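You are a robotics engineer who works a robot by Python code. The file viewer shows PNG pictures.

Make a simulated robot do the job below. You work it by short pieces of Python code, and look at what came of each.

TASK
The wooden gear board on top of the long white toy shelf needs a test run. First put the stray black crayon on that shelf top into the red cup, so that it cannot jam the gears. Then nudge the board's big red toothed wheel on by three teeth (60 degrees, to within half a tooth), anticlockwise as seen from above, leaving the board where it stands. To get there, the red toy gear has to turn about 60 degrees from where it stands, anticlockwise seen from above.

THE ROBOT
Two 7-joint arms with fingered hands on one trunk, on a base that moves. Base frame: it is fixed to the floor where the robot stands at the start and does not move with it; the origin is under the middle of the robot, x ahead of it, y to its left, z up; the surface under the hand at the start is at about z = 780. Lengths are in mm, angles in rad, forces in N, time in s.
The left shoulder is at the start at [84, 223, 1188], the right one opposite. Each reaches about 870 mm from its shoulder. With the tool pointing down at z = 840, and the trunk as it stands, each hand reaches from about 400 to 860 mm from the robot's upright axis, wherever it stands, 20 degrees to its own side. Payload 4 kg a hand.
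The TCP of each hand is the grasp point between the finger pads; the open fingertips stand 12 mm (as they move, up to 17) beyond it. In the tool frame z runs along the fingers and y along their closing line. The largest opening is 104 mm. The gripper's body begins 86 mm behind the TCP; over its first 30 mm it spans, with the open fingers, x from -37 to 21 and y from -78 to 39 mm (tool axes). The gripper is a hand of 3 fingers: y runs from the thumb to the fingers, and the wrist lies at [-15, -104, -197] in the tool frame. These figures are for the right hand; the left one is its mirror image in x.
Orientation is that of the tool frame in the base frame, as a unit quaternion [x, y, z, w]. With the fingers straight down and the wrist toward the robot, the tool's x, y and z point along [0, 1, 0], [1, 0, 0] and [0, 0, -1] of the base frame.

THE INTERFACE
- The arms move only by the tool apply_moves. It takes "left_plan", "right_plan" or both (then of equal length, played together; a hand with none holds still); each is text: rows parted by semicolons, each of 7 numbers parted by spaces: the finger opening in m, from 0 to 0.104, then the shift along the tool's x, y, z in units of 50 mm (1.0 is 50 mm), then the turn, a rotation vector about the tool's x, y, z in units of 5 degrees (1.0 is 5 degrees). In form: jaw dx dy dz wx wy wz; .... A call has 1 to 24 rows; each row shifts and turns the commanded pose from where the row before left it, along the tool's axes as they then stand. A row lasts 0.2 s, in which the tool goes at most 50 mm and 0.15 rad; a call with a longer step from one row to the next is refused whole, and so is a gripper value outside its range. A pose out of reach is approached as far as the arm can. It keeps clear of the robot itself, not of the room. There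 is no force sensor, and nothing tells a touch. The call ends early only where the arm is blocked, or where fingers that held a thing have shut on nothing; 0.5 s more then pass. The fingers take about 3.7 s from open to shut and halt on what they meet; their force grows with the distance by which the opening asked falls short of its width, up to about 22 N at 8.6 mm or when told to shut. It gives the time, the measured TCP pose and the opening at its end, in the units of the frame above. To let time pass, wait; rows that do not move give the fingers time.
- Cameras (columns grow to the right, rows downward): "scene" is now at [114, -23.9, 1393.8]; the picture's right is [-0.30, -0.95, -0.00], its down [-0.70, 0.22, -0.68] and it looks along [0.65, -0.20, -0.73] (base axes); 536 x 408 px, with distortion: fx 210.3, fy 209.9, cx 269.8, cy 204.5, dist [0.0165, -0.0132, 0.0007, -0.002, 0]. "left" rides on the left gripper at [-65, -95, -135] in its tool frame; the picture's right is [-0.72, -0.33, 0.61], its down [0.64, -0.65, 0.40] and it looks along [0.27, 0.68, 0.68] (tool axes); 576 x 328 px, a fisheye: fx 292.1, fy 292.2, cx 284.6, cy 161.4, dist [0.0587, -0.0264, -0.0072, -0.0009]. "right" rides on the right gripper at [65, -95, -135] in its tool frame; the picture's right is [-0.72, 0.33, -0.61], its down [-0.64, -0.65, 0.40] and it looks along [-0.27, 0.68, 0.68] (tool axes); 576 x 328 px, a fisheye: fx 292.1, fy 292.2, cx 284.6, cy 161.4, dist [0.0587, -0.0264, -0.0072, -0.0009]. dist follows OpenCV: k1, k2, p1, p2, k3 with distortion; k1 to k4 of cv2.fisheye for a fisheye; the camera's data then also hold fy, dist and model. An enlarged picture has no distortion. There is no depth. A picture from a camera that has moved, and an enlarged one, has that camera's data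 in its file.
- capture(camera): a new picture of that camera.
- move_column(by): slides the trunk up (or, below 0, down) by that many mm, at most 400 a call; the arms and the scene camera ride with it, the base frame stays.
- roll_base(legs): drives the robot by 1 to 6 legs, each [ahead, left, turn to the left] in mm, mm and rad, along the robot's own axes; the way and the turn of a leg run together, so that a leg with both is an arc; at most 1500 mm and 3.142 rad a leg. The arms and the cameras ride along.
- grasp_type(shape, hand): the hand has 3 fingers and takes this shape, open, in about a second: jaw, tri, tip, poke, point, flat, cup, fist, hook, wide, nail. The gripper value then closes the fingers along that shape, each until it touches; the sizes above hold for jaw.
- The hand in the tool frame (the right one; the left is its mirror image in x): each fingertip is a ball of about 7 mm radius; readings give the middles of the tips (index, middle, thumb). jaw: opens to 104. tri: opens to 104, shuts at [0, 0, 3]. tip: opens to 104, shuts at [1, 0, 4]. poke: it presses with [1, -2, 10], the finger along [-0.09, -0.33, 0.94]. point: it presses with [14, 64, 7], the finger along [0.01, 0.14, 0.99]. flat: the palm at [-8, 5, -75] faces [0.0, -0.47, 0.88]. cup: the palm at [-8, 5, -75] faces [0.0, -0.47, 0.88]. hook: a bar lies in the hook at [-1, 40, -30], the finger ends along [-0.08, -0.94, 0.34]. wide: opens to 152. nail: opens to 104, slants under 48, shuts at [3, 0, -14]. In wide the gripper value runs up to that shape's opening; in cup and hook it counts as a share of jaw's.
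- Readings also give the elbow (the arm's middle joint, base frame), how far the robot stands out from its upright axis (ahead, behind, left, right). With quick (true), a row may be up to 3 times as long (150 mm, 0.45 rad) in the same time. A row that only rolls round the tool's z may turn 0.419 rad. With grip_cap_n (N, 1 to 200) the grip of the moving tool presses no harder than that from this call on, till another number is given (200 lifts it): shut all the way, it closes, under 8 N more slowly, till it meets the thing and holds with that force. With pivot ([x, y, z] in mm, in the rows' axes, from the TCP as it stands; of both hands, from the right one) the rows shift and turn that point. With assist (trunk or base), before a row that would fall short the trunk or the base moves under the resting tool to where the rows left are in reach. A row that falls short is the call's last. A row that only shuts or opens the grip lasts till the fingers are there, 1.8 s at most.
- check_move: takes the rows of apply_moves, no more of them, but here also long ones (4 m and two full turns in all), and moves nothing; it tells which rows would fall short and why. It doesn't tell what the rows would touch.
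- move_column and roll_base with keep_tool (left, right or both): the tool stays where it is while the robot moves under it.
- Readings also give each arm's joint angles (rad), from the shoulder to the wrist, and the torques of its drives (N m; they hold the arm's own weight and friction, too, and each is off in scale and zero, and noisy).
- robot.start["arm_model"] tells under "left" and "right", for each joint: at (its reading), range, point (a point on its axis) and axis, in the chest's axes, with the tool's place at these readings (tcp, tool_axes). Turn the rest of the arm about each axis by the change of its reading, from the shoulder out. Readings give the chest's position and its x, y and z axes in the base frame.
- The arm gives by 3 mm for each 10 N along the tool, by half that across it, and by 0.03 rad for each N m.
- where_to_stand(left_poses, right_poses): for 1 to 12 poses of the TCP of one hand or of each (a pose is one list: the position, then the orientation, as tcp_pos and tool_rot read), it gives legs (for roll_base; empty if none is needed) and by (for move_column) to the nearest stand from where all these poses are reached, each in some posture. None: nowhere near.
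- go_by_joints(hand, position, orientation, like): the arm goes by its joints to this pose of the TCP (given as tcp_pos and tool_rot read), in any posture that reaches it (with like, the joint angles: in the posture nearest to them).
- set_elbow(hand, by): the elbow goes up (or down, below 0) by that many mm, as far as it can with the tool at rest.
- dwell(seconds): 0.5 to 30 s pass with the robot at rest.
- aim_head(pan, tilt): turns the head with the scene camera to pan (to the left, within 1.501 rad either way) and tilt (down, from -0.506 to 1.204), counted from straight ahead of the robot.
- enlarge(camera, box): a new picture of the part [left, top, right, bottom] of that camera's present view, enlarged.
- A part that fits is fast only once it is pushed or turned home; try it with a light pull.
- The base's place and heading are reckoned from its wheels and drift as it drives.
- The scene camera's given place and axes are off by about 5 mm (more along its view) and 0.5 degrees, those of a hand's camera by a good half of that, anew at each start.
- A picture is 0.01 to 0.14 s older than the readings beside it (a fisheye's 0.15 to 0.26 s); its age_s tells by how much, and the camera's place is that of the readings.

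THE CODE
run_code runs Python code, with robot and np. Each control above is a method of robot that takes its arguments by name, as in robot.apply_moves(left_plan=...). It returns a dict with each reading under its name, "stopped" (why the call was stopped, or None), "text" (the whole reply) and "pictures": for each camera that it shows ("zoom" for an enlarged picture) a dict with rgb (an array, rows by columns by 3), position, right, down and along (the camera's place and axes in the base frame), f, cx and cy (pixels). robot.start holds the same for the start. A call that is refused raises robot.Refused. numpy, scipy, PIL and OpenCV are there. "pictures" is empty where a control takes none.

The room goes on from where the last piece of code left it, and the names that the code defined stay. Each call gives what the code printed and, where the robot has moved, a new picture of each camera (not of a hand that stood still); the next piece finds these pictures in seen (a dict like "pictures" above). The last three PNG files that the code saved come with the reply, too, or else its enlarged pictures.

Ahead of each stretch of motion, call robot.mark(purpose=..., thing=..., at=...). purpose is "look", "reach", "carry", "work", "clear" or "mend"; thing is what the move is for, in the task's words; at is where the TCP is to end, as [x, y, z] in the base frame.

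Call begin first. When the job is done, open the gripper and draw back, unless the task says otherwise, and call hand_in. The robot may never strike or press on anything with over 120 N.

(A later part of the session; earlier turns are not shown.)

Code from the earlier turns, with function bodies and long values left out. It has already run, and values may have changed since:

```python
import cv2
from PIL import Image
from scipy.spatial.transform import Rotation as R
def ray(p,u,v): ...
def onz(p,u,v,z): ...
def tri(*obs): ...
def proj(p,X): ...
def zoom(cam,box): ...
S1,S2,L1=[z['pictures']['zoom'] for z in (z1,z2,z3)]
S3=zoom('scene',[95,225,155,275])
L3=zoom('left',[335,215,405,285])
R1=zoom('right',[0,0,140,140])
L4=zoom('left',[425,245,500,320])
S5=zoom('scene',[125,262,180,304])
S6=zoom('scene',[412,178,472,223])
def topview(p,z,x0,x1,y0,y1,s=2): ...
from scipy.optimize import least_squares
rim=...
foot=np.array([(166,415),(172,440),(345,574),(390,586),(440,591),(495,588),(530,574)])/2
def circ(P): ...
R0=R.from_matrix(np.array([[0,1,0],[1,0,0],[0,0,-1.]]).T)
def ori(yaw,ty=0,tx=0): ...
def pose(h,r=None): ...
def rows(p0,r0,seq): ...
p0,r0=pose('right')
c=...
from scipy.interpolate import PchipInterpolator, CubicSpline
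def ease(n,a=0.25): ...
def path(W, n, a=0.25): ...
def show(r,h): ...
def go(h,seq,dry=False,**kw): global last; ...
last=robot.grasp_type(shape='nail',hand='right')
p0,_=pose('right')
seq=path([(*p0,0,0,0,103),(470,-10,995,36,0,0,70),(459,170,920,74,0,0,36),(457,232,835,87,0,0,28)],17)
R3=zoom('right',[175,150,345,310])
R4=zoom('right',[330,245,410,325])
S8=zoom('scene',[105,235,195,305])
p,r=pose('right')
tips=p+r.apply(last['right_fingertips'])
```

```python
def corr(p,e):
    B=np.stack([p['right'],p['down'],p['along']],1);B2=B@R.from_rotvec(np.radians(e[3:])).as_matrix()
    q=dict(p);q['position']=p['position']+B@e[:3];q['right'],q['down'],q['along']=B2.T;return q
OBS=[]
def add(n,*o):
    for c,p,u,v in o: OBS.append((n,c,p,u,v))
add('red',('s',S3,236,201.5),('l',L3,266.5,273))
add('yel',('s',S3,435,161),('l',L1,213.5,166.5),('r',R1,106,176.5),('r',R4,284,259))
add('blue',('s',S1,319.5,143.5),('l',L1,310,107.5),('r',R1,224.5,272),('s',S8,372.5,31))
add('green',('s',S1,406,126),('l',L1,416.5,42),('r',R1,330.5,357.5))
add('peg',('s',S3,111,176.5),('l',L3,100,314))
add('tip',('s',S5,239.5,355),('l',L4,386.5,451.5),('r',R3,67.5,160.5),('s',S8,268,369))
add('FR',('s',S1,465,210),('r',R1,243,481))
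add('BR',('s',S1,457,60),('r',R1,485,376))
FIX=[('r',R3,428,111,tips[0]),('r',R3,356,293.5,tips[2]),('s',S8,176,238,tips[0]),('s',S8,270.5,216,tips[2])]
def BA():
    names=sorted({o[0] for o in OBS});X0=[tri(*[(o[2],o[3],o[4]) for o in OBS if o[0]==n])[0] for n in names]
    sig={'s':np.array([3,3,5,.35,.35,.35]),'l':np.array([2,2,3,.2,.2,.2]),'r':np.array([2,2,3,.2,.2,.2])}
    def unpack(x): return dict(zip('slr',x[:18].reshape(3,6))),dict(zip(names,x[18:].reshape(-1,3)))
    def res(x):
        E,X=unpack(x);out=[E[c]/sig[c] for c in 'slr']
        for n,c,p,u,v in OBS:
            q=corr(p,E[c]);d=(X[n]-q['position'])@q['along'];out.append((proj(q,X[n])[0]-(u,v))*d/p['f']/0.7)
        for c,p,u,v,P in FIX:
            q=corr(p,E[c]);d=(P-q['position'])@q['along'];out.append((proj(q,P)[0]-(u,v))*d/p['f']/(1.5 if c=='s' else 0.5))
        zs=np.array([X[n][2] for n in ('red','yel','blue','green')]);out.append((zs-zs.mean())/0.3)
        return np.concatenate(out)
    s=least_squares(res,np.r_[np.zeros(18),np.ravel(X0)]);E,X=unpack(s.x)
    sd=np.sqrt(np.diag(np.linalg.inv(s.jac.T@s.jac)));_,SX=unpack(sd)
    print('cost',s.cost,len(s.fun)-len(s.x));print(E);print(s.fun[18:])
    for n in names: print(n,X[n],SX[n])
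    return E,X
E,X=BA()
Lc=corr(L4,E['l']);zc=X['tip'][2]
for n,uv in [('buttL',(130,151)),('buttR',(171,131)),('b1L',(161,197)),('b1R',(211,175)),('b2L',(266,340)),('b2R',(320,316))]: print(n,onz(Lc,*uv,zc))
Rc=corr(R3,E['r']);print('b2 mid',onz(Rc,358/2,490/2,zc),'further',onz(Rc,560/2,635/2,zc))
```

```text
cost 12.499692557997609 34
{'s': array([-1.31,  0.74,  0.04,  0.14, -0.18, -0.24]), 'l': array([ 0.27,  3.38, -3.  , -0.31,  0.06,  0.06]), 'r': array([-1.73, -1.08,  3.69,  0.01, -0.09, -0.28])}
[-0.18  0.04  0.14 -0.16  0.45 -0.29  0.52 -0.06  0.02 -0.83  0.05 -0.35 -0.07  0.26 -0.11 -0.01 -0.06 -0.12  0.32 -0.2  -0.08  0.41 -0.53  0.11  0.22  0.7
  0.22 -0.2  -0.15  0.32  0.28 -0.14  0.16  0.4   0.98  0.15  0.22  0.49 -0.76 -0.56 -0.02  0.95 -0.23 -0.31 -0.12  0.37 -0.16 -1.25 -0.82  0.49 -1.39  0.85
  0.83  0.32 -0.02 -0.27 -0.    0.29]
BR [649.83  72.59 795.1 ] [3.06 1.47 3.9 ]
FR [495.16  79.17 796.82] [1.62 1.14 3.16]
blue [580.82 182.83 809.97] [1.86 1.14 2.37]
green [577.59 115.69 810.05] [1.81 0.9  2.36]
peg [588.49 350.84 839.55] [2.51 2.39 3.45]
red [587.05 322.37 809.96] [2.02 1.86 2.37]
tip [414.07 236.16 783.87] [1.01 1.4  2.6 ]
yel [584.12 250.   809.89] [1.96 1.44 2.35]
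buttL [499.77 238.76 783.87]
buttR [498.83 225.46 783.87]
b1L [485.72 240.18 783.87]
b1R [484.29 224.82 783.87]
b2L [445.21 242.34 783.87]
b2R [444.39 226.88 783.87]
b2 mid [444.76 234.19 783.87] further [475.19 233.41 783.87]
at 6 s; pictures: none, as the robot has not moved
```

```python
Sc=corr(S8,E['s'])
for a,b in [((579,790),(638,421)),((884,60),(256,511))]:
    P,e=tri((Rc,a[0]/2,a[1]/2),(Sc,b[0]/2,b[1]/2));print(r.inv().apply(P-p),e)
robot.mark(purpose='reach',thing='black crayon',at=[454,234.2,773])
p0,_=pose('right')
go('right',path([(*p0,87,0,0,28),(454,234.2,777.5,87,0,0,28)],6,0.4))
R5=zoom('right',[195,140,365,300]);S9=zoom('scene',[120,255,185,305])
Image.fromarray(R5['rgb']).resize((1152,1152),Image.LANCZOS).save('a.png')
Image.fromarray(S9['rgb']).resize((1072,816),Image.LANCZOS).save('c.png')
```

```text
[ 14.27 -50.11 -32.14] [0.04 0.04]
[  8.14  37.48 -18.63] [0.38 0.38]
max step 13.166581608375047 0.004016290168275545 every row is in reach
right fingertips at the last pose, as now bent (base frame): [[454.0, 255.0, 791.0], [463.0, 229.0, 824.0], [451.0, 211.0, 792.0]]
stopped: None t 7.2
  tcp_pos [456.0, 233.3, 777.0]
  tool_rot [0.027, 1.0, 0.003, 0.001]
  grip_width 28.8
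  fingertips [[2.2, 22.3, -13.9], [-9.3, -4.1, -46.6], [2.0, -22.3, -14.8]]
  joint angles [0.925, 0.021, -1.093, 1.175, 1.075, -0.937, -0.41]
  joint torques [15.33, -1.86, 4.07, 4.78, 0.13, 0.56, -0.07]
  elbow [334.6, -163.1, 996.1]
  chest [-12.2, 1.9, 1186.6] base [0.6, 0.7, 0.001]
at 7 s; pictures: scene, right, a.png, c.png
```

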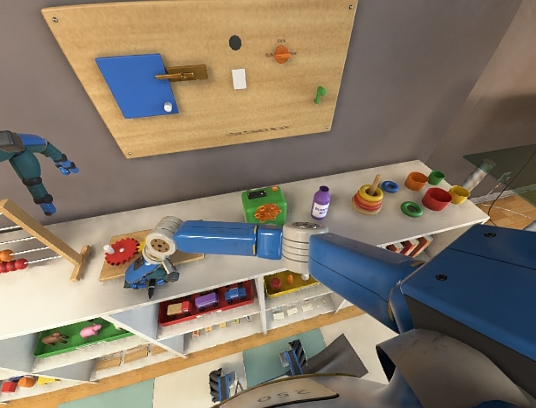

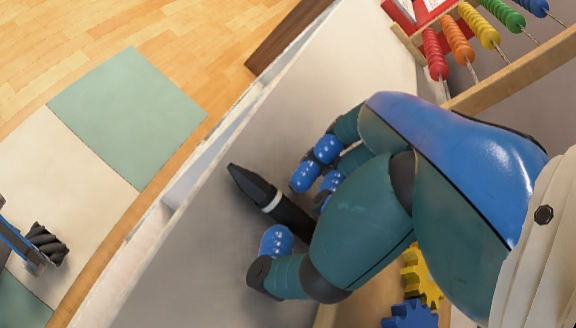

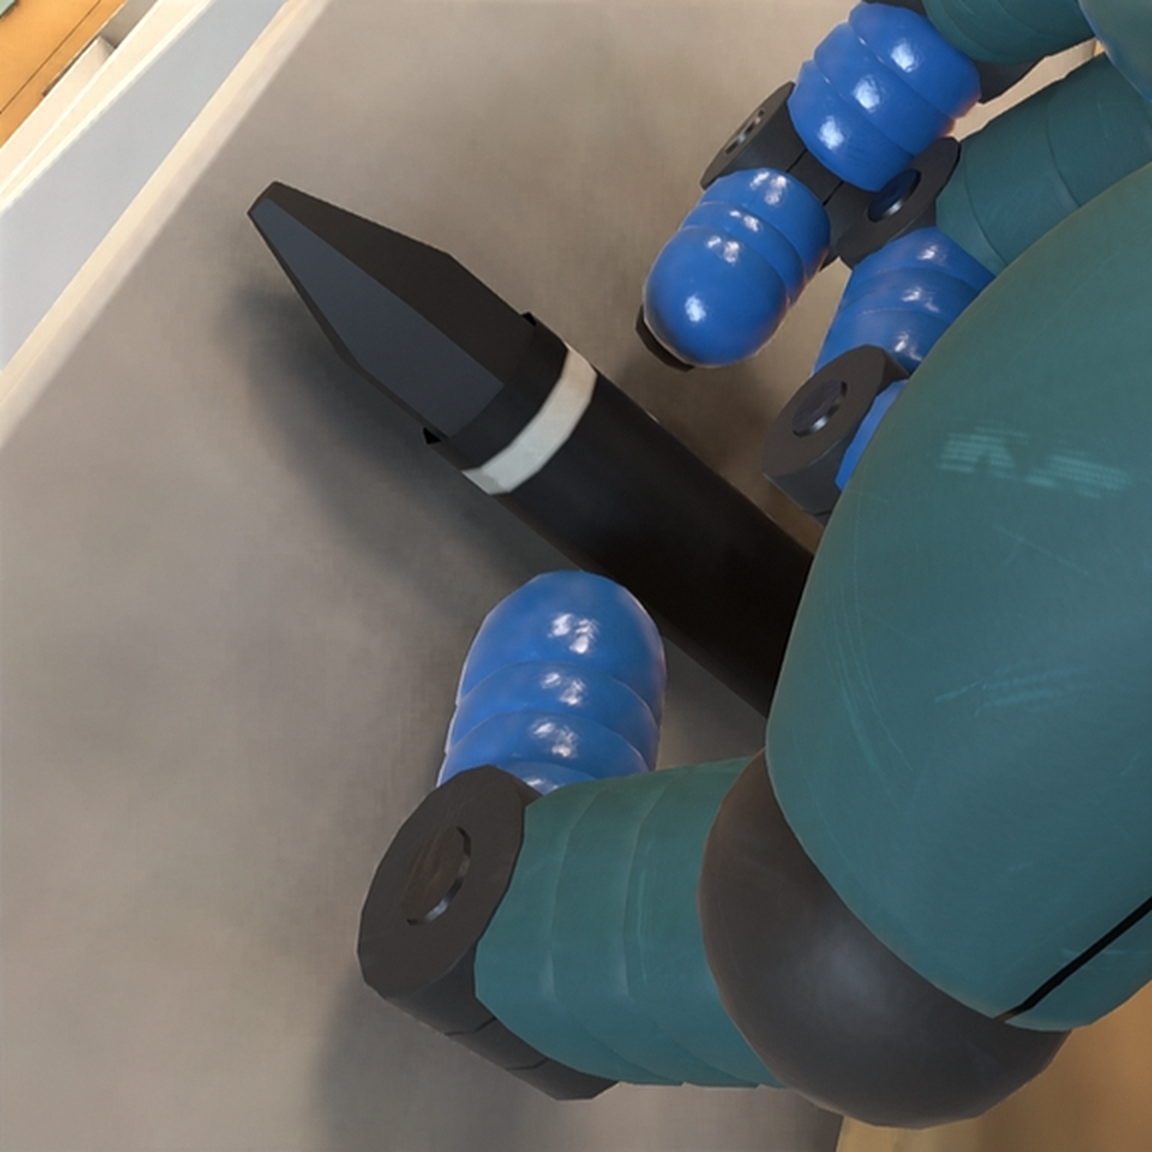

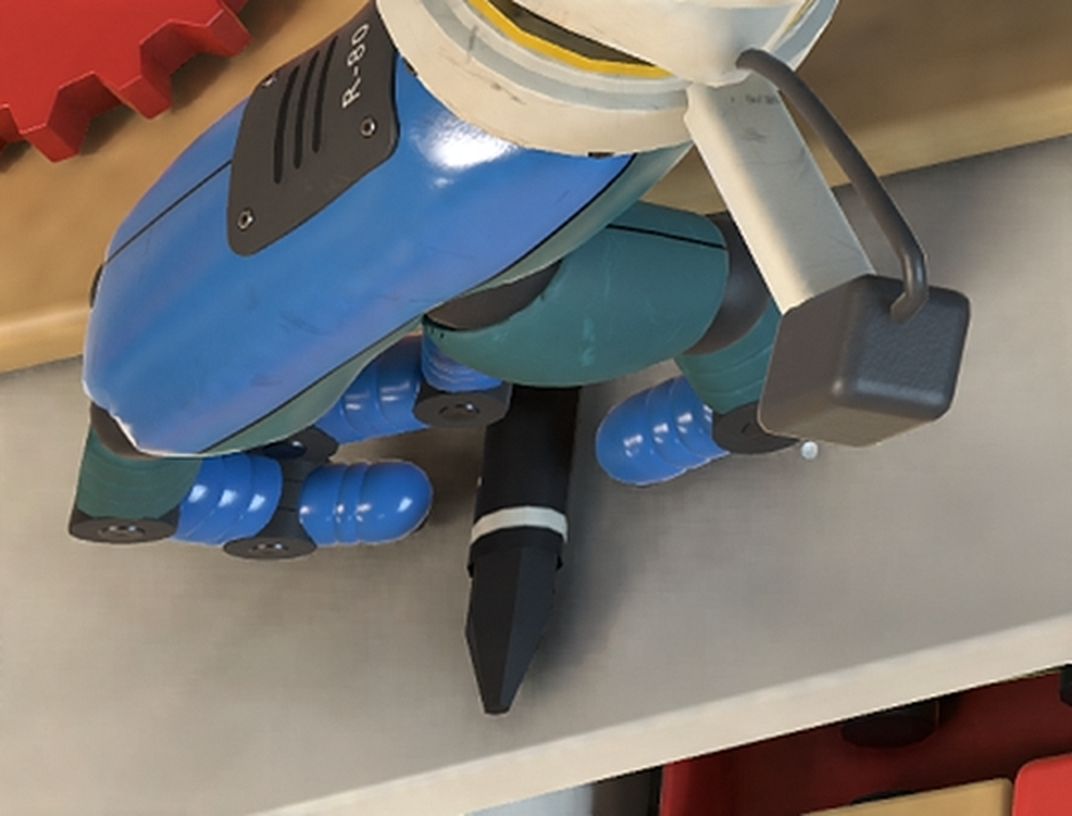

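```python
p,r=pose('right');tips2=p+r.apply(last['right_fingertips']);print(tips2)
add('tip',('r',R5,131.5,99),('s',S9,248.5,354))
add('wrapA',('r',R3,357/2,405/2),('r',R5,529/2,313/2))
add('wrapB',('r',R3,273/2,511/2),('r',R5,426/2,442/2))
add('cone',('r',R3,279/2,356/2),('r',R5,450/2,254/2),('s',S9,464/2,631/2))
FIX+= [('s',S9,396/2,497/2,tips2[0]),('s',S9,637/2,443/2,tips2[2])]
E,X=BA()
for z in (784,786,788):
    print(z,onz(corr(R5,E['r']),530/2,420/2,z),onz(corr(S9,E['s']),519/2,532/2,z),onz(corr(L4,E['l']),293,328,z))
```

```text
[[454.98 255.6  791.03]
 [464.96 228.43 823.59]
 [452.77 211.05 791.66]]
cost 31.704886030714487 47
{'s': array([-0.66,  0.32, -1.4 ,  0.13, -0.19, -0.28]), 'l': array([-0.05,  3.39, -4.08, -0.35,  0.04,  0.04]), 'r': array([-1.14, -0.4 ,  4.6 ,  0.14, -0.23, -0.28])}
[-0.17  0.08  0.13 -0.18  0.47 -0.2   0.5  -0.04 -0.08 -0.64  0.41 -0.35 -0.05  0.27 -0.21 -0.08 -0.14 -0.02  0.35 -0.2  -0.05  0.42 -0.64  0.04  0.14  0.84
  0.21 -0.19 -0.15  0.31  0.28  0.    0.36  0.55 -0.5  -0.92  0.22  0.64 -0.86 -0.64 -0.02  1.07 -0.27 -0.36 -0.14  0.42  2.51  1.72  0.04  0.57 -0.86 -1.61
  0.87  1.61 -0.9  -1.8   0.91  1.8  -0.33 -1.19  0.32  1.    0.14 -0.1  -0.37 -1.73 -1.33  0.29 -1.17  0.52  0.97  0.03 -1.71 -0.08  1.11 -1.02 -0.01 -0.32
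  0.01  0.32]
BR [649.13  72.46 795.9 ] [2.91 1.43 3.76]
FR [495.08  79.15 796.59] [1.52 1.09 2.99]
blue [580.44 182.9  810.14] [1.69 1.01 2.13]
cone [428.26 241.79 786.03] [1.06 1.51 2.48]
green [577.25 115.65 810.23] [1.64 0.82 2.13]
peg [587.89 351.14 839.85] [2.36 2.18 3.26]
red [586.51 322.66 810.13] [1.86 1.64 2.14]
tip [413.18 236.12 784.2 ] [0.85 1.17 2.  ]
wrapA [438.85 243.23 784.48] [1.53 2.71 3.99]
wrapB [438.85 231.59 774.8 ] [1.62 2.6  4.55]
yel [583.62 250.18 810.04] [1.78 1.28 2.12]
784 [442.23 234.62 784.  ] [444.86 234.79 784.  ] [444.07 234.59 784.  ]
786 [441.29 233.12 786.  ] [443.78 233.96 786.  ] [443.98 234.48 786.  ]
788 [440.36 231.63 788.  ] [442.69 233.12 788.  ] [443.88 234.37 788.  ]
at 7 s; pictures: none, as the robot has not moved
```

```python
p0,r0=pose('right')
go('right',[(p0+[-0.5,0.3,-3.5],r0,28),(p0+[-1,0.6,-6.2],r0,28)])
R6=zoom('right',[195,140,365,300]);S10=zoom('scene',[120,255,185,305])
```

```text
max step 3.548131409629582 0.0 every row is in reach
right fingertips at the last pose, as now bent (base frame): [[453.0, 256.0, 785.0], [462.0, 229.0, 818.0], [450.0, 212.0, 786.0]]
stopped: None t 8.0
  tcp_pos [454.6, 233.0, 771.0]
  tool_rot [0.027, 1.0, 0.003, 0.002]
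  grip_width 29.5
  fingertips [[2.2, 22.3, -13.9], [-9.3, -4.1, -46.6], [2.0, -22.3, -14.8]]
  joint angles [0.92, 0.012, -1.096, 1.161, 1.073, -0.927, -0.417]
  joint torques [14.62, -1.67, 3.07, 2.84, 0.16, 0.11, -0.22]
  elbow [333.0, -164.3, 995.7]
  chest [-11.3, 1.9, 1186.2] base [0.6, 0.7, 0.001]
at 8 s; pictures: scene, right, 046_zoom.png, 047_zoom.png
```

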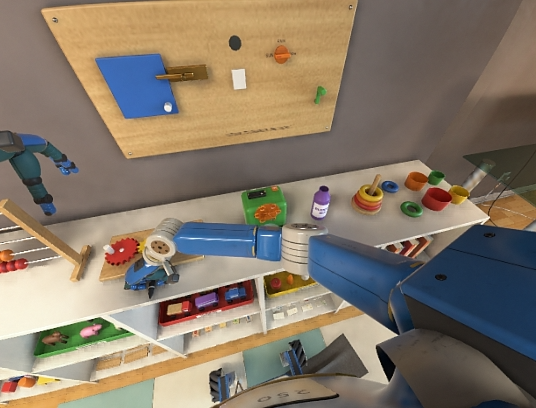

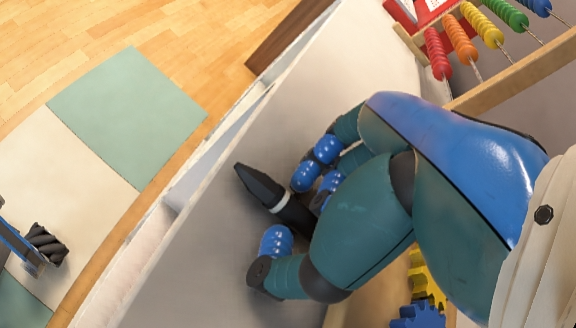

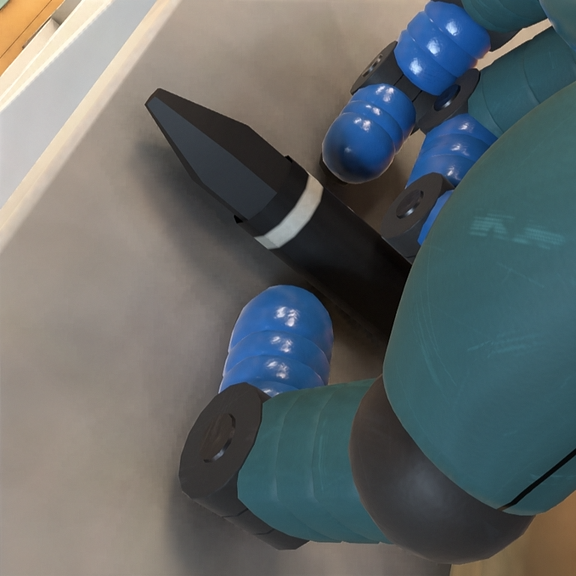

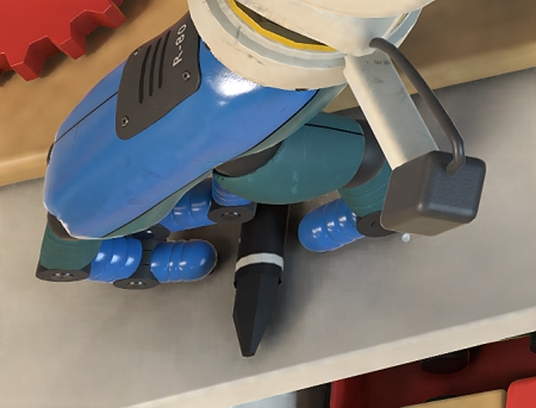

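```python
last=robot.apply_moves(right_plan='0 0 0 0 0 0 0; 0 0 0 0 0 0 0',grip_cap_n=5);show(last,'right')
R7=zoom('right',[195,140,365,300])
if 8<last['right_grip_width']<17:
    robot.mark(purpose='carry',thing='black crayon',at=[470,-813,835])
    last=robot.apply_moves(right_plan='; '.join(['0 0 0 -0.16 0 0 0']*5));show(last,'right')
R8=zoom('right',[195,140,365,300]);S11=zoom('scene',[112,250,187,308])
```

```text
stopped: None t 10.4
  tcp_pos [454.2, 232.9, 771.4]
  tool_rot [0.026, 1.0, 0.003, 0.002]
  grip_width 8.8
  fingertips [[4.2, 6.8, -13.7], [-9.2, -4.4, -54.3], [3.1, -16.9, -15.2]]
  joint angles [0.918, 0.012, -1.096, 1.162, 1.073, -0.929, -0.415]
  joint torques [14.18, -1.9, 3.17, 3.18, 0.02, 0.4, -0.18]
  elbow [333.0, -164.3, 995.7]
  chest [-11.4, 1.6, 1186.2] base [0.6, 0.7, 0.001]
stopped: None t 11.8
  tcp_pos [452.7, 233.3, 812.7]
  tool_rot [0.027, 1.0, 0.003, 0.001]
  grip_width 8.3
  fingertips [[4.1, 7.4, -13.2], [-8.1, -2.5, -57.5], [3.1, -16.9, -15.2]]
  joint angles [0.958, 0.044, -1.066, 1.258, 1.068, -1.002, -0.342]
  joint torques [15.8, -0.97, 4.48, 3.82, 0.31, 0.5, -0.12]
  elbow [340.7, -166.6, 1003.7]
  chest [-10.9, 2.1, 1186.1] base [0.6, 0.7, 0.001]
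at 12 s; pictures: scene, right, 050_zoom.png, 052_zoom.png, 053_zoom.png
```

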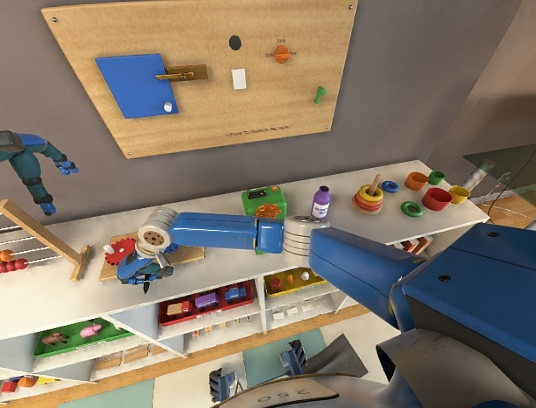

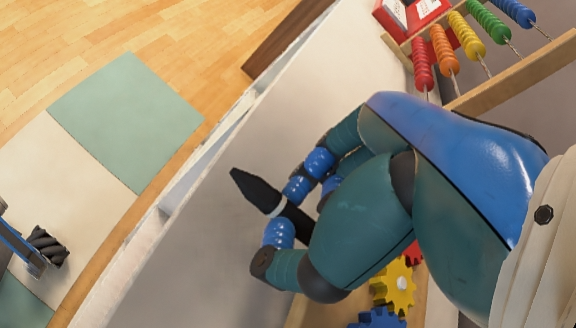

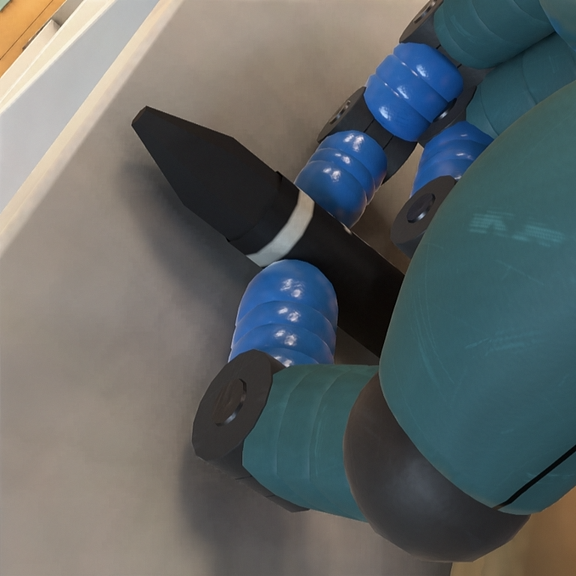

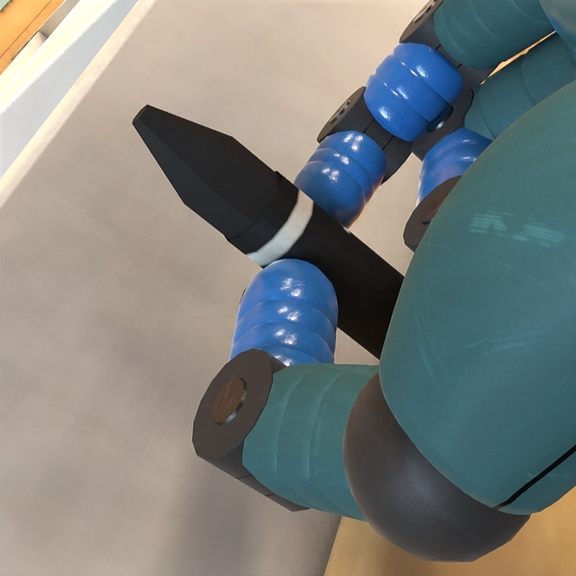

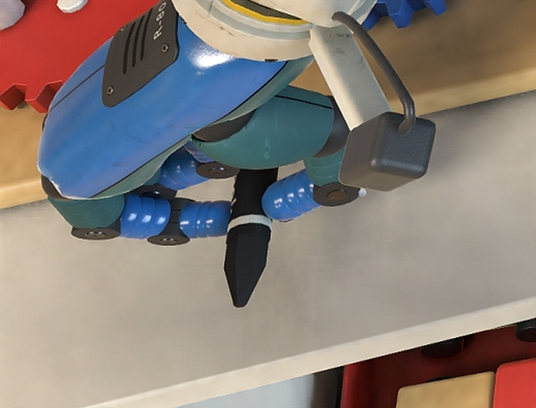

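```python
p,r=pose('right')
Rc=corr(R8,E['r']);Sc=corr(S11,E['s'])
T=[]
for a,b in [((140,114),(240,305)),((281,232),(250,225))]:
    P,e=tri((Rc,*a),(Sc,*b));T.append(r.inv().apply(P-p));print(T[-1],e)
d=(T[1]-T[0]);d/=np.linalg.norm(d);print(d,T[0]+86*d)
S12=zoom('scene',[345,150,495,235])
Image.fromarray(S12['rgb']).resize((1072,816),Image.LANCZOS).save('c.png')
S6c=corr(S6,E['s'])
print('foot',circ(np.array([onz(S6c,*uv,778) for uv in foot])))
for z in (826,828,830): print(z,circ(np.array([onz(S6c,*uv,z) for uv in rim])))
```

```text
[ 42.46  -4.68 -13.94] [0.09 0.09]
[  9.94  -3.2  -12.08] [0.36 0.36]
[-1.    0.05  0.06] [-43.31  -0.77  -9.02]
foot (array([ 477.66, -816.03]), np.float64(39.208099010787315), np.float64(0.1991481875948165))
826 (array([ 479.51, -821.27]), np.float64(42.73489221111094), np.float64(0.3375017738974054))
828 (array([ 478.22, -818.46]), np.float64(42.58457989142168), np.float64(0.3363146719320521))
830 (array([ 476.93, -815.65]), np.float64(42.43426757173675), np.float64(0.3351275699666813))
at 12 s; pictures: c.png
```

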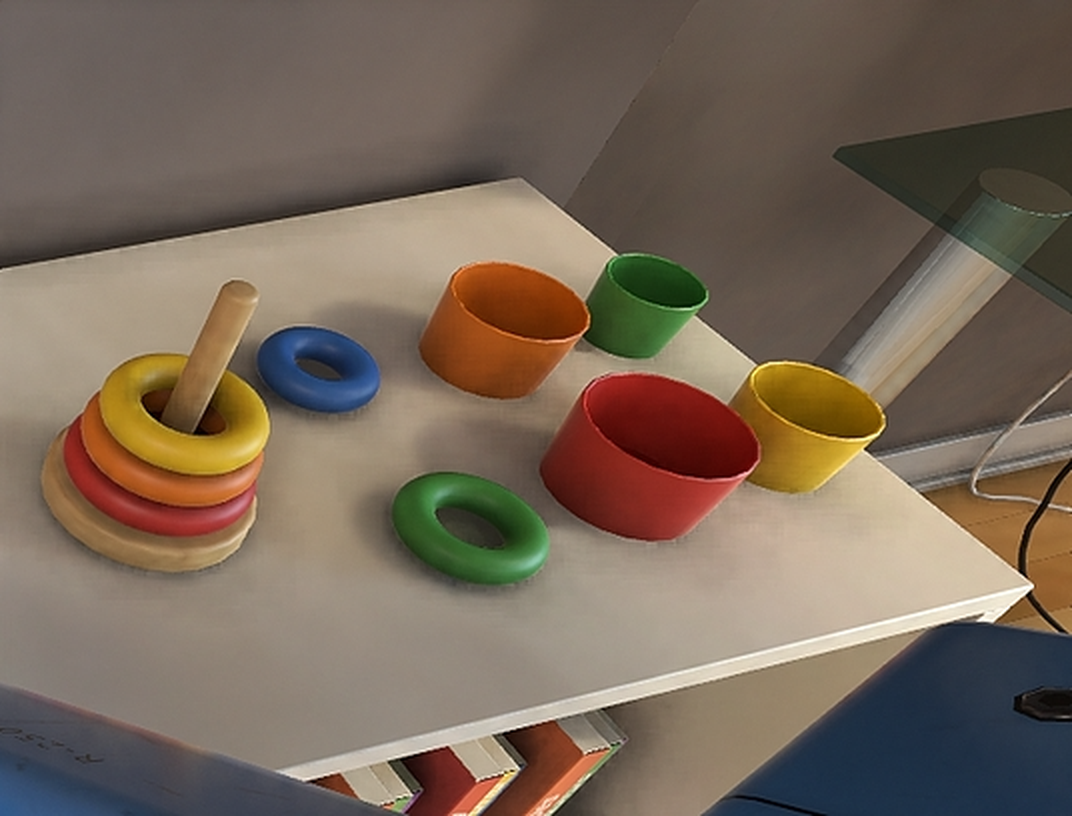

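```python
S12c=corr(S12,E['s'])
print('stacker',onz(S12c,148/2,495/2,780),[onz(S12c,239/2,292/2,z) for z in (900,920,940)])
def camat(h,p,r):
    q=dict(robot.start['pictures'][h]);ps,rs=pose(h,robot.start);M=r*rs.inv()
    q['position']=p+M.apply(q['position']-ps)
    for k in ('right','down','along'): q[k]=M.apply(q[k])
    return q
cup=np.array([475,-815,830.]);PIN=np.array([3.6,-4.7,-14]);BUTT=np.array([-43.5,-2,-11]);TIP=np.array([42.5,-4.7,-14])
rf=ori(-85,55);pf=cup+[6,0,17]-rf.apply(PIN);print('final',pf,'butt',pf+rf.apply(BUTT),'tip',pf+rf.apply(TIP))
th=np.linspace(0,2*np.pi,40);ring=cup+42*np.c_[np.cos(th),np.sin(th),0*th]
im=np.ascontiguousarray(seen['right']['rgb']).copy()
for off,col in [((0,0,0),(255,0,0)),((0,0,55),(0,255,0)),((-25,45,70),(255,255,0)),((-45,15,65),(0,255,255)),((-45,60,75),(255,0,255))]:
    uv=proj(camat('right',pf+off,rf),ring);cv2.polylines(im,[uv.astype(np.int32)],True,col,1)
Image.fromarray(im).resize((1152,656)).save('a.png')
p0,_=pose('right')
W=[(*p0,87,0,0,0),(450,195,895,80,0,0,0),(445,-30,985,38,6,0,0),(430,-330,1000,-18,24,0,0),(415,-620,975,-64,45,0,0),(*(pf+(-45,15,65)),-85,55,0,0)]
seq=path(W,40,0.18)
c=robot.check_move(right_plan=rows(*pose('right'),seq[1::2]));print(c['text'])
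```

```text
stacker [ 550.38 -557.16  780.  ] [array([ 576.68, -583.74,  900.  ]), array([ 557.96, -561.02,  920.  ]), array([ 539.25, -538.3 ,  940.  ])]
final [ 490.78 -818.86  836.02] butt [ 456.77 -819.83  806.7 ] tip [ 503.23 -813.06  878.87]
every row is in reach
right fingertips at the last pose, as now bent (base frame): [[440.0, -810.0, 912.0], [396.0, -804.0, 927.0], [436.0, -787.0, 912.0]]
at 12 s; pictures: scene, a.png
```

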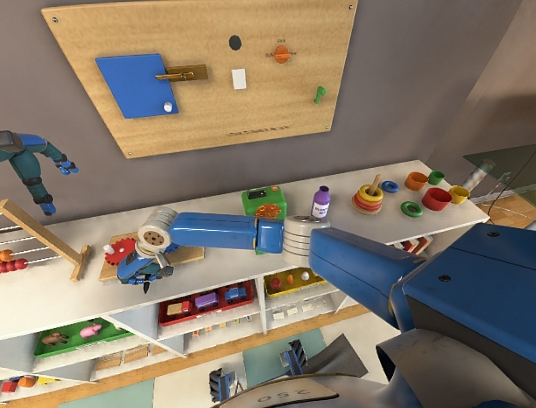

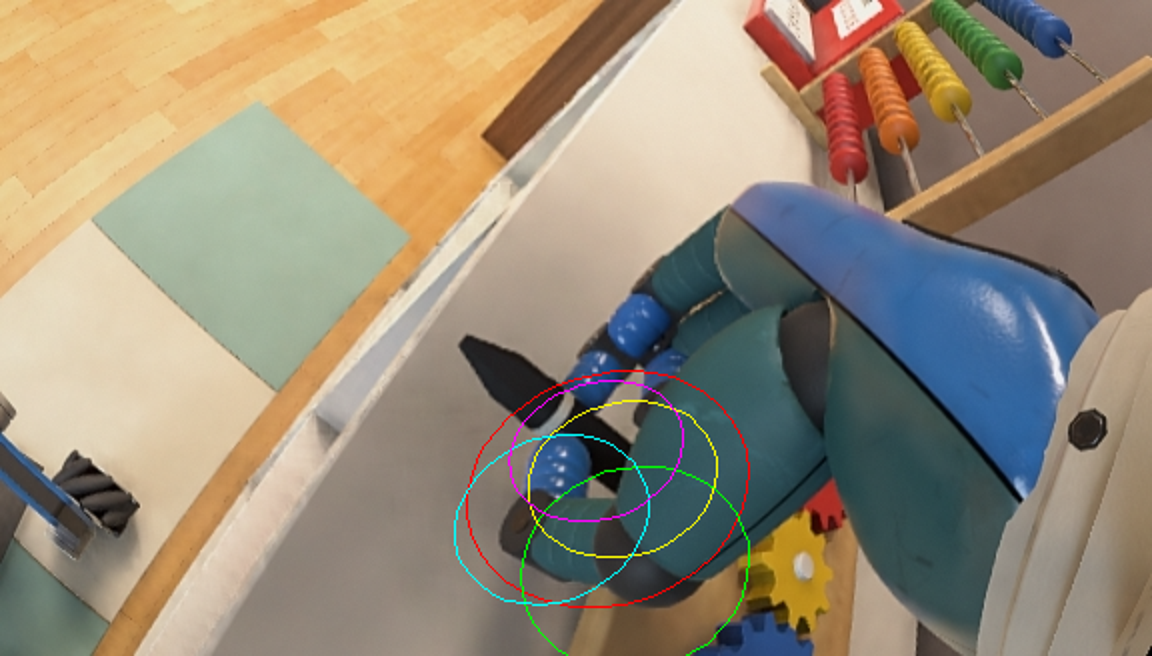

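```python
robot.mark(purpose='carry',thing='black crayon into the red cup',at=[round(float(x)) for x in pf])
seq=path(W,36,0.18)
rr=rows(*pose('right'),seq).split('; ')
A=np.array([[float(x) for x in r.split()] for r in rr]);print(np.linalg.norm(A[:,1:4],axis=1).max()*50,np.radians(np.linalg.norm(A[:,4:],axis=1).max()*5))
last=robot.apply_moves(right_plan='; '.join(rr[:18]));show(last,'right')
if last['stopped'] is None and last['right_grip_width']>5 and np.linalg.norm(pose('right')[0]-seq[17][0])<10:
    last=robot.apply_moves(right_plan='; '.join(rr[18:]));show(last,'right')
print(seq[-1][0],seq[-1][1].as_quat())
R9=zoom('right',[195,160,365,328]);S13=zoom('scene',[385,150,495,235])
Image.fromarray(R9['rgb']).resize((1152,1152),Image.LANCZOS).save('a.png')
Image.fromarray(S13['rgb']).resize((1072,816),Image.LANCZOS).save('c.png')
```

```text
40.56225102543004 0.12750758181876776
stopped: None t 16.6
  tcp_pos [437.6, -244.7, 998.5]
  tool_rot [0.715, 0.681, 0.114, -0.108]
  grip_width 8.8
  fingertips [[3.7, 7.4, -14.3], [-8.1, -2.5, -57.5], [3.1, -16.9, -15.2]]
  joint angles [0.098, 1.077, 0.068, 2.414, 1.038, -1.407, 0.932]
  joint torques [8.5, 8.53, 4.49, 1.71, -0.2, 0.63, -0.16]
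  elbow [122.3, -505.8, 1036.1]
  chest [-12.4, -1.5, 1183.4] base [0.6, 0.7, 0.001]
stopped: None t 20.7
  tcp_pos [447.7, -802.8, 902.1]
  tool_rot [0.886, 0.042, 0.462, -0.022]
  grip_width 8.8
  fingertips [[3.7, 7.4, -14.3], [-8.1, -2.5, -57.5], [3.1, -16.9, -15.2]]
  joint angles [-0.021, 0.759, 0.813, 1.19, 0.813, -0.698, 0.834]
  joint torques [6.15, 14.97, 2.22, 6.04, 0.05, 0.92, -0.11]
  elbow [82.3, -463.6, 962.9]
  chest [-12.6, -1.6, 1185.1] base [0.6, 0.7, 0.001]
[ 445.78 -803.86  901.02] [ 0.89  0.04  0.46 -0.02]
at 21 s; pictures: scene, right, a.png, c.png
```

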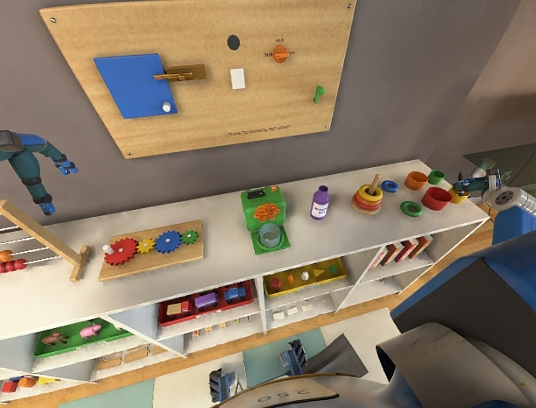

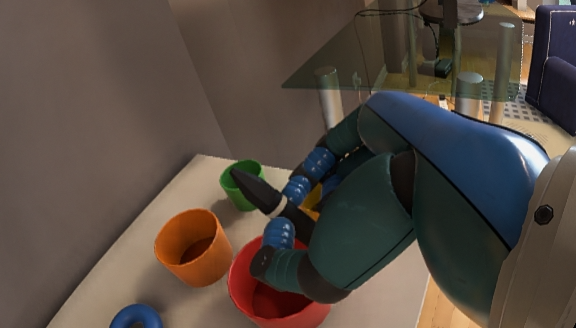

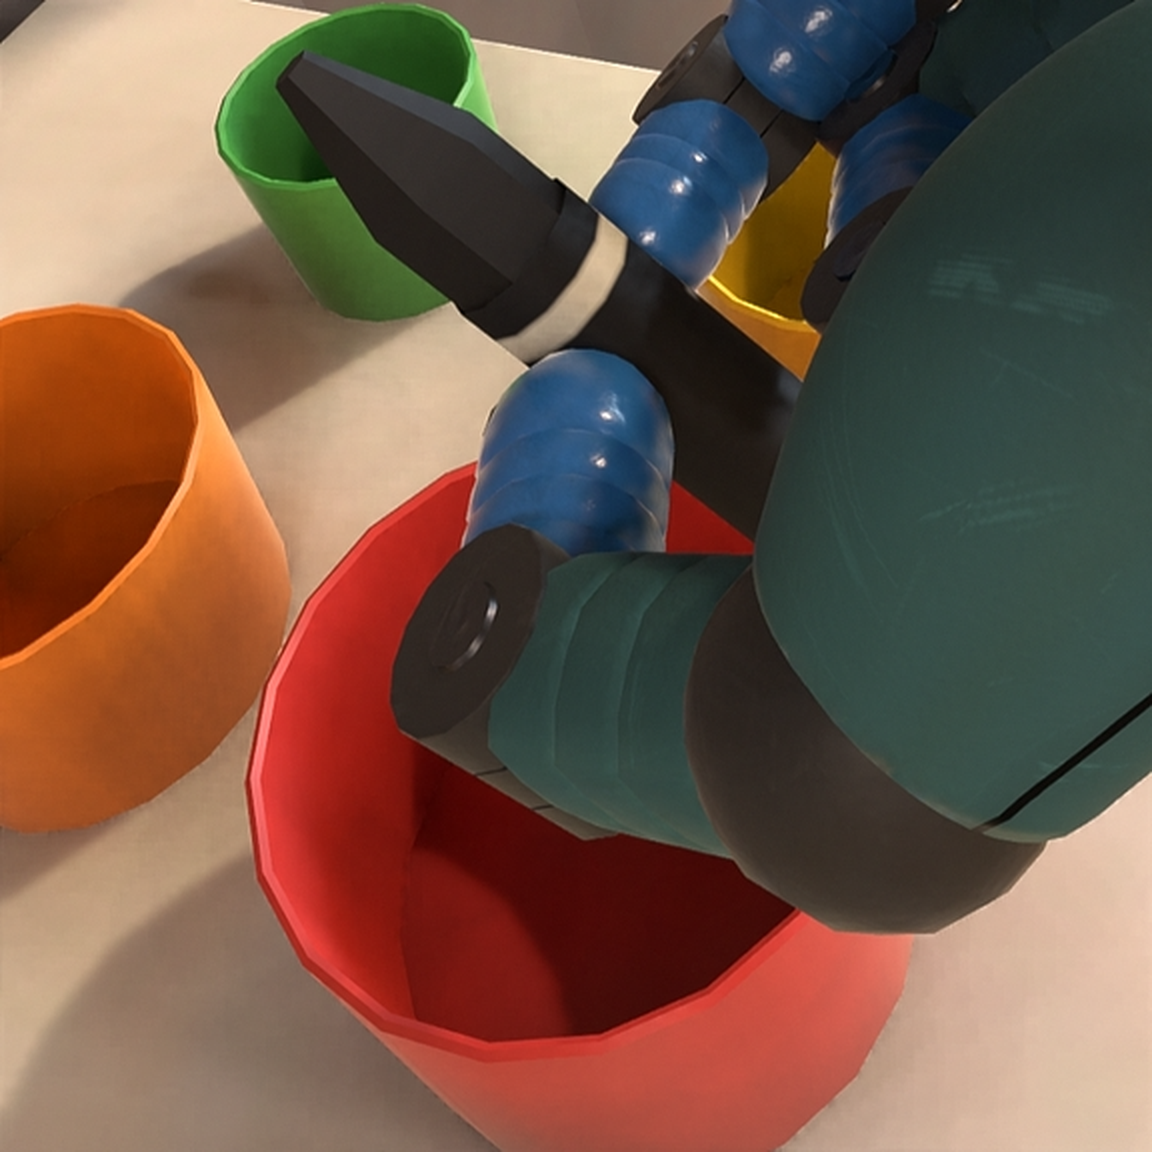

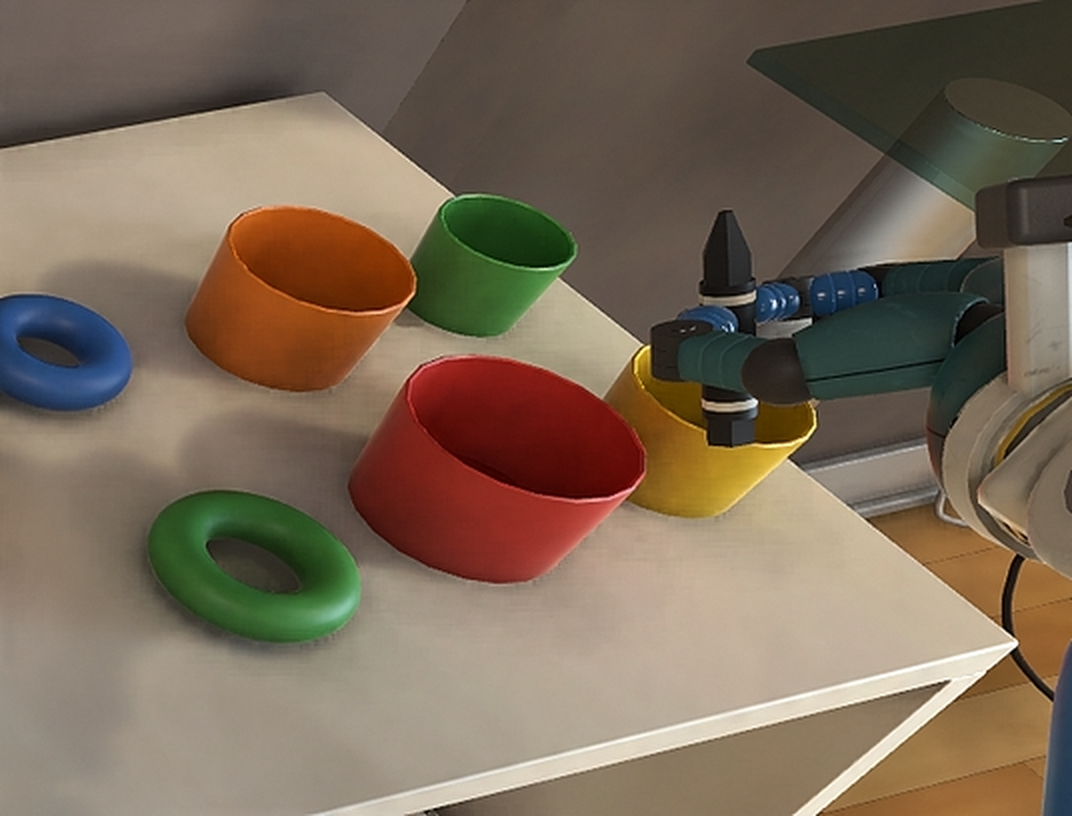

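```python
rimR=np.array([(445,476),(372,532),(307,603),(265,687),(249,782),(261,877),(305,965),(384,1027),(487,1057),(604,1048),(710,1000),(790,925)])/2
Rc=corr(R9,E['r']);Sc=corr(S13,E['s'])
for z in (822,826,830,834): print(z,circ(np.array([onz(Rc,*uv,z) for uv in rimR])))
p,r=pose('right')
print('pred tip,butt in scene',proj(Sc,p+r.apply([TIP,BUTT]))*2,'in right',proj(Rc,p+r.apply([TIP]))*2)
```

```text
822 (array([ 474.65, -805.88]), np.float64(42.874354296617184), np.float64(0.22904075433204532))
826 (array([ 472.63, -804.19]), np.float64(42.04455097856529), np.float64(0.22460782977766525))
830 (array([ 470.61, -802.51]), np.float64(41.214747660510554), np.float64(0.22017490522328065))
834 (array([ 468.59, -800.83]), np.float64(40.38494434245136), np.float64(0.21574198066890538))
pred tip,butt in scene [[712.28 234.52]
 [709.59 463.73]] in right [[284.11  68.85]]
at 21 s; pictures: none, as the robot has not moved
```

```python
cup=np.array([472.3,-804,827.5])
pf=cup+[6,1,17]-rf.apply(PIN);print(pf)
robot.mark(purpose='carry',thing='black crayon into the red cup',at=[round(float(x)) for x in pf])
p0,_=pose('right')
seq=path([(*p0,-85,55,0,0),(*(pf+(-4,0,45)),-85,55,0,0),(*pf,-85,55,0,0)],9,0.35)
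for s in seq: print(s[0]+s[1].apply(BUTT)-cup)
go('right',seq)
R10=zoom('right',[195,160,365,328]);S14=zoom('scene',[400,165,490,230])
Image.fromarray(R10['rgb']).save('a.png')
Image.fromarray(S14['rgb']).resize((1072,816),Image.LANCZOS).save('c.png')
```

```text
[ 488.08 -806.86  833.52]
[-54.73  -0.22  44.18]
[-44.49  -1.42  40.49]
[-32.3   -2.84  33.98]
[-23.87  -3.73  25.65]
[-21.1   -3.83  16.04]
[-19.5   -3.83   4.09]
[-18.55  -3.83  -9.04]
[-18.25  -3.83 -19.4 ]
[-18.23  -3.83 -23.3 ]
max step 13.891260795910501 0.007690884248878113 every row is in reach
right fingertips at the last pose, as now bent (base frame): [[480.0, -815.0, 844.0], [437.0, -808.0, 858.0], [477.0, -791.0, 844.0]]
stopped: None t 22.9
  tcp_pos [487.6, -807.7, 833.3]
  tool_rot [0.888, 0.036, 0.458, -0.018]
  grip_width 8.8
  fingertips [[3.7, 7.4, -14.3], [-8.1, -2.5, -57.5], [3.1, -16.9, -15.2]]
  joint angles [0.134, 0.754, 0.724, 0.885, 0.871, -0.504, 0.663]
  joint torques [8.51, 14.81, 1.82, 6.07, 0.15, 0.84, -0.18]
  elbow [133.8, -457.7, 963.9]
  chest [-12.4, -1.6, 1185.1] base [0.6, 0.7, 0.001]
at 23 s; pictures: scene, right, a.png, c.png
```

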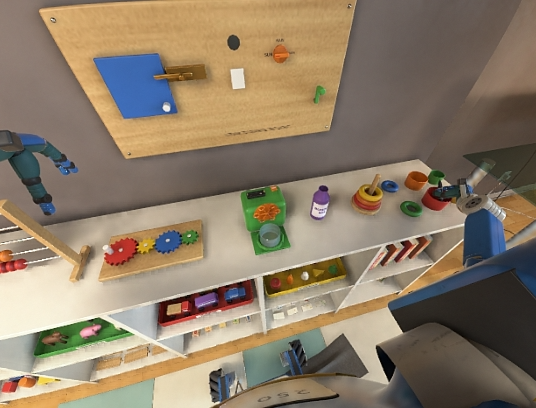

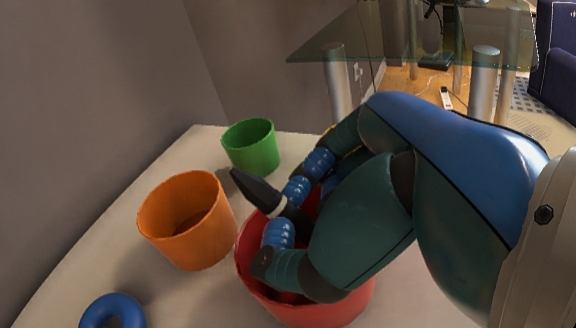

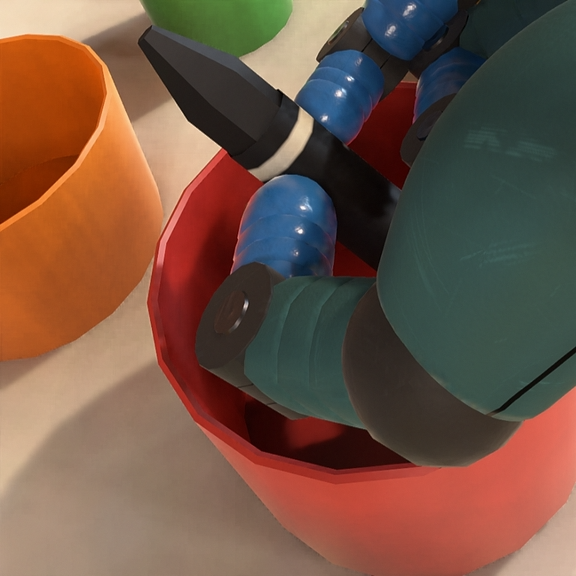

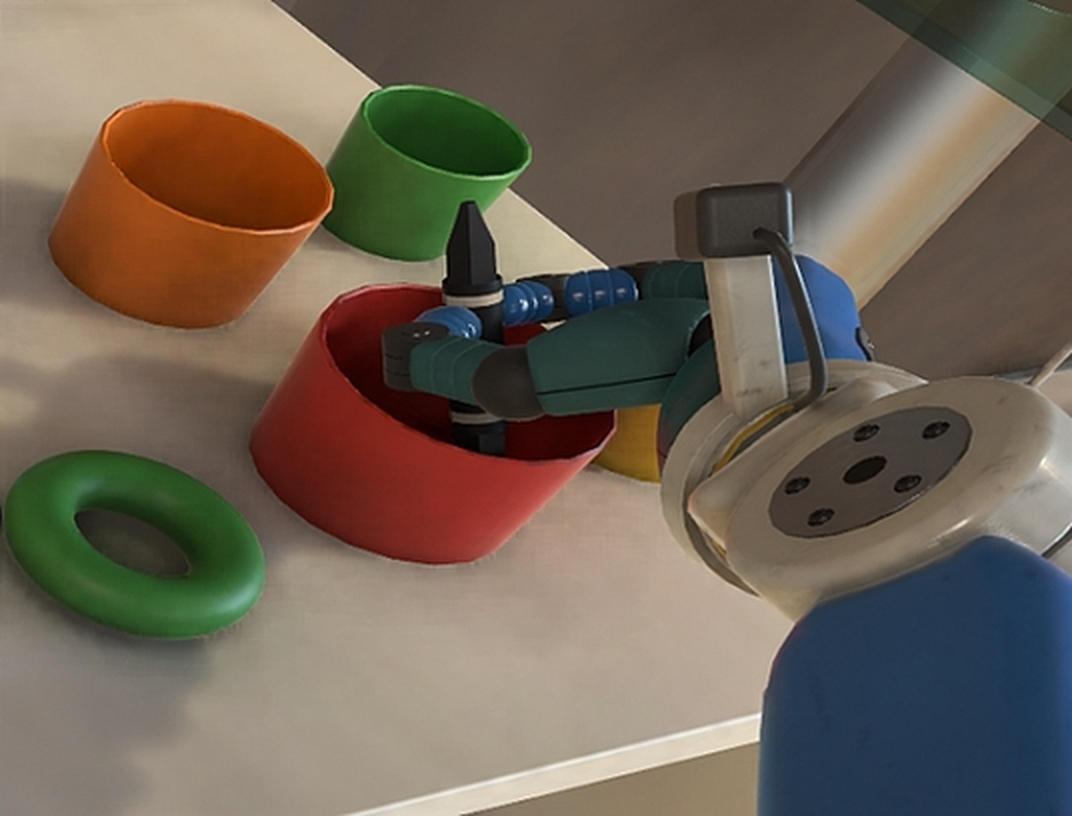

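```python
robot.mark(purpose='clear',thing='black crayon in the red cup',at=[440,-730,950])
last=robot.apply_moves(right_plan='0.032 0 0 0 0 0 0; 0.032 0 0 0 0 0 0');show(last,'right')
R11=zoom('right',[195,160,365,328]);S15=zoom('scene',[400,165,490,230])
```

```text
stopped: None t 24.0
  tcp_pos [487.6, -807.6, 833.6]
  tool_rot [0.888, 0.036, 0.458, -0.018]
  grip_width 32.6
  fingertips [[2.4, 23.3, -12.7], [-9.1, -2.7, -48.7], [1.9, -24.6, -15.1]]
  joint angles [0.134, 0.754, 0.724, 0.885, 0.869, -0.504, 0.665]
  joint torques [7.74, 15.06, 1.69, 6.1, 0.16, 0.79, -0.14]
  elbow [132.1, -456.6, 967.1]
  chest [-12.4, -1.6, 1185.1] base [0.6, 0.7, 0.001]
at 24 s; pictures: scene, right, 069_zoom.png, 070_zoom.png
```

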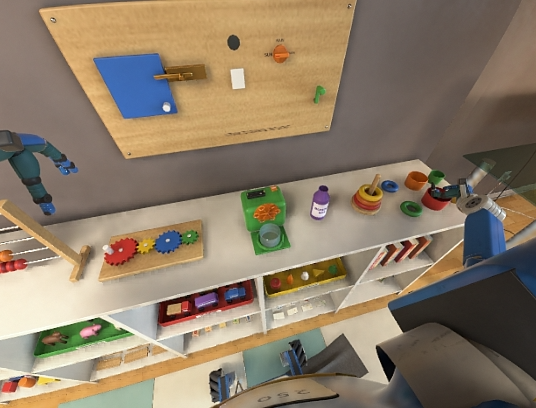

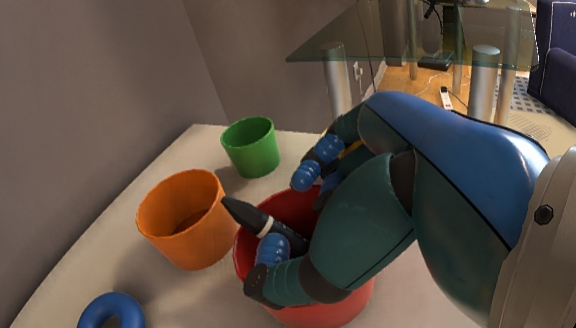

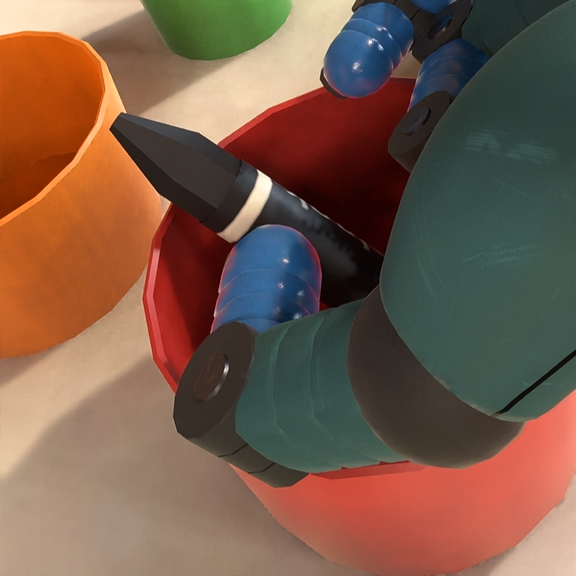

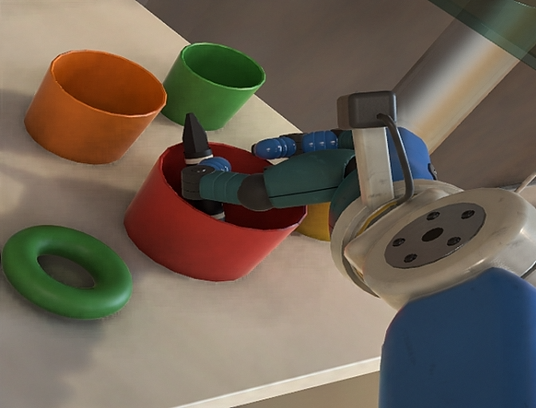

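```python
R12=zoom('right',[195,160,365,328]);S16=zoom('scene',[415,172,465,215])
Image.fromarray(R12['rgb']).resize((1152,1152),Image.LANCZOS).save('a.png')
Image.fromarray(S16['rgb']).resize((1072,816),Image.LANCZOS).save('c.png')
p,r=pose('right');t3=p+r.apply(last['right_fingertips']);print(t3,proj(corr(S16,E['s']),t3)*2)
```

```text
[[ 480.55 -831.54  842.94]
 [ 442.57 -808.5   854.42]
 [ 474.46 -783.97  843.88]] [[610.85 347.83]
 [716.78 457.71]
 [448.81 413.15]]
at 24 s; pictures: a.png, c.png
```

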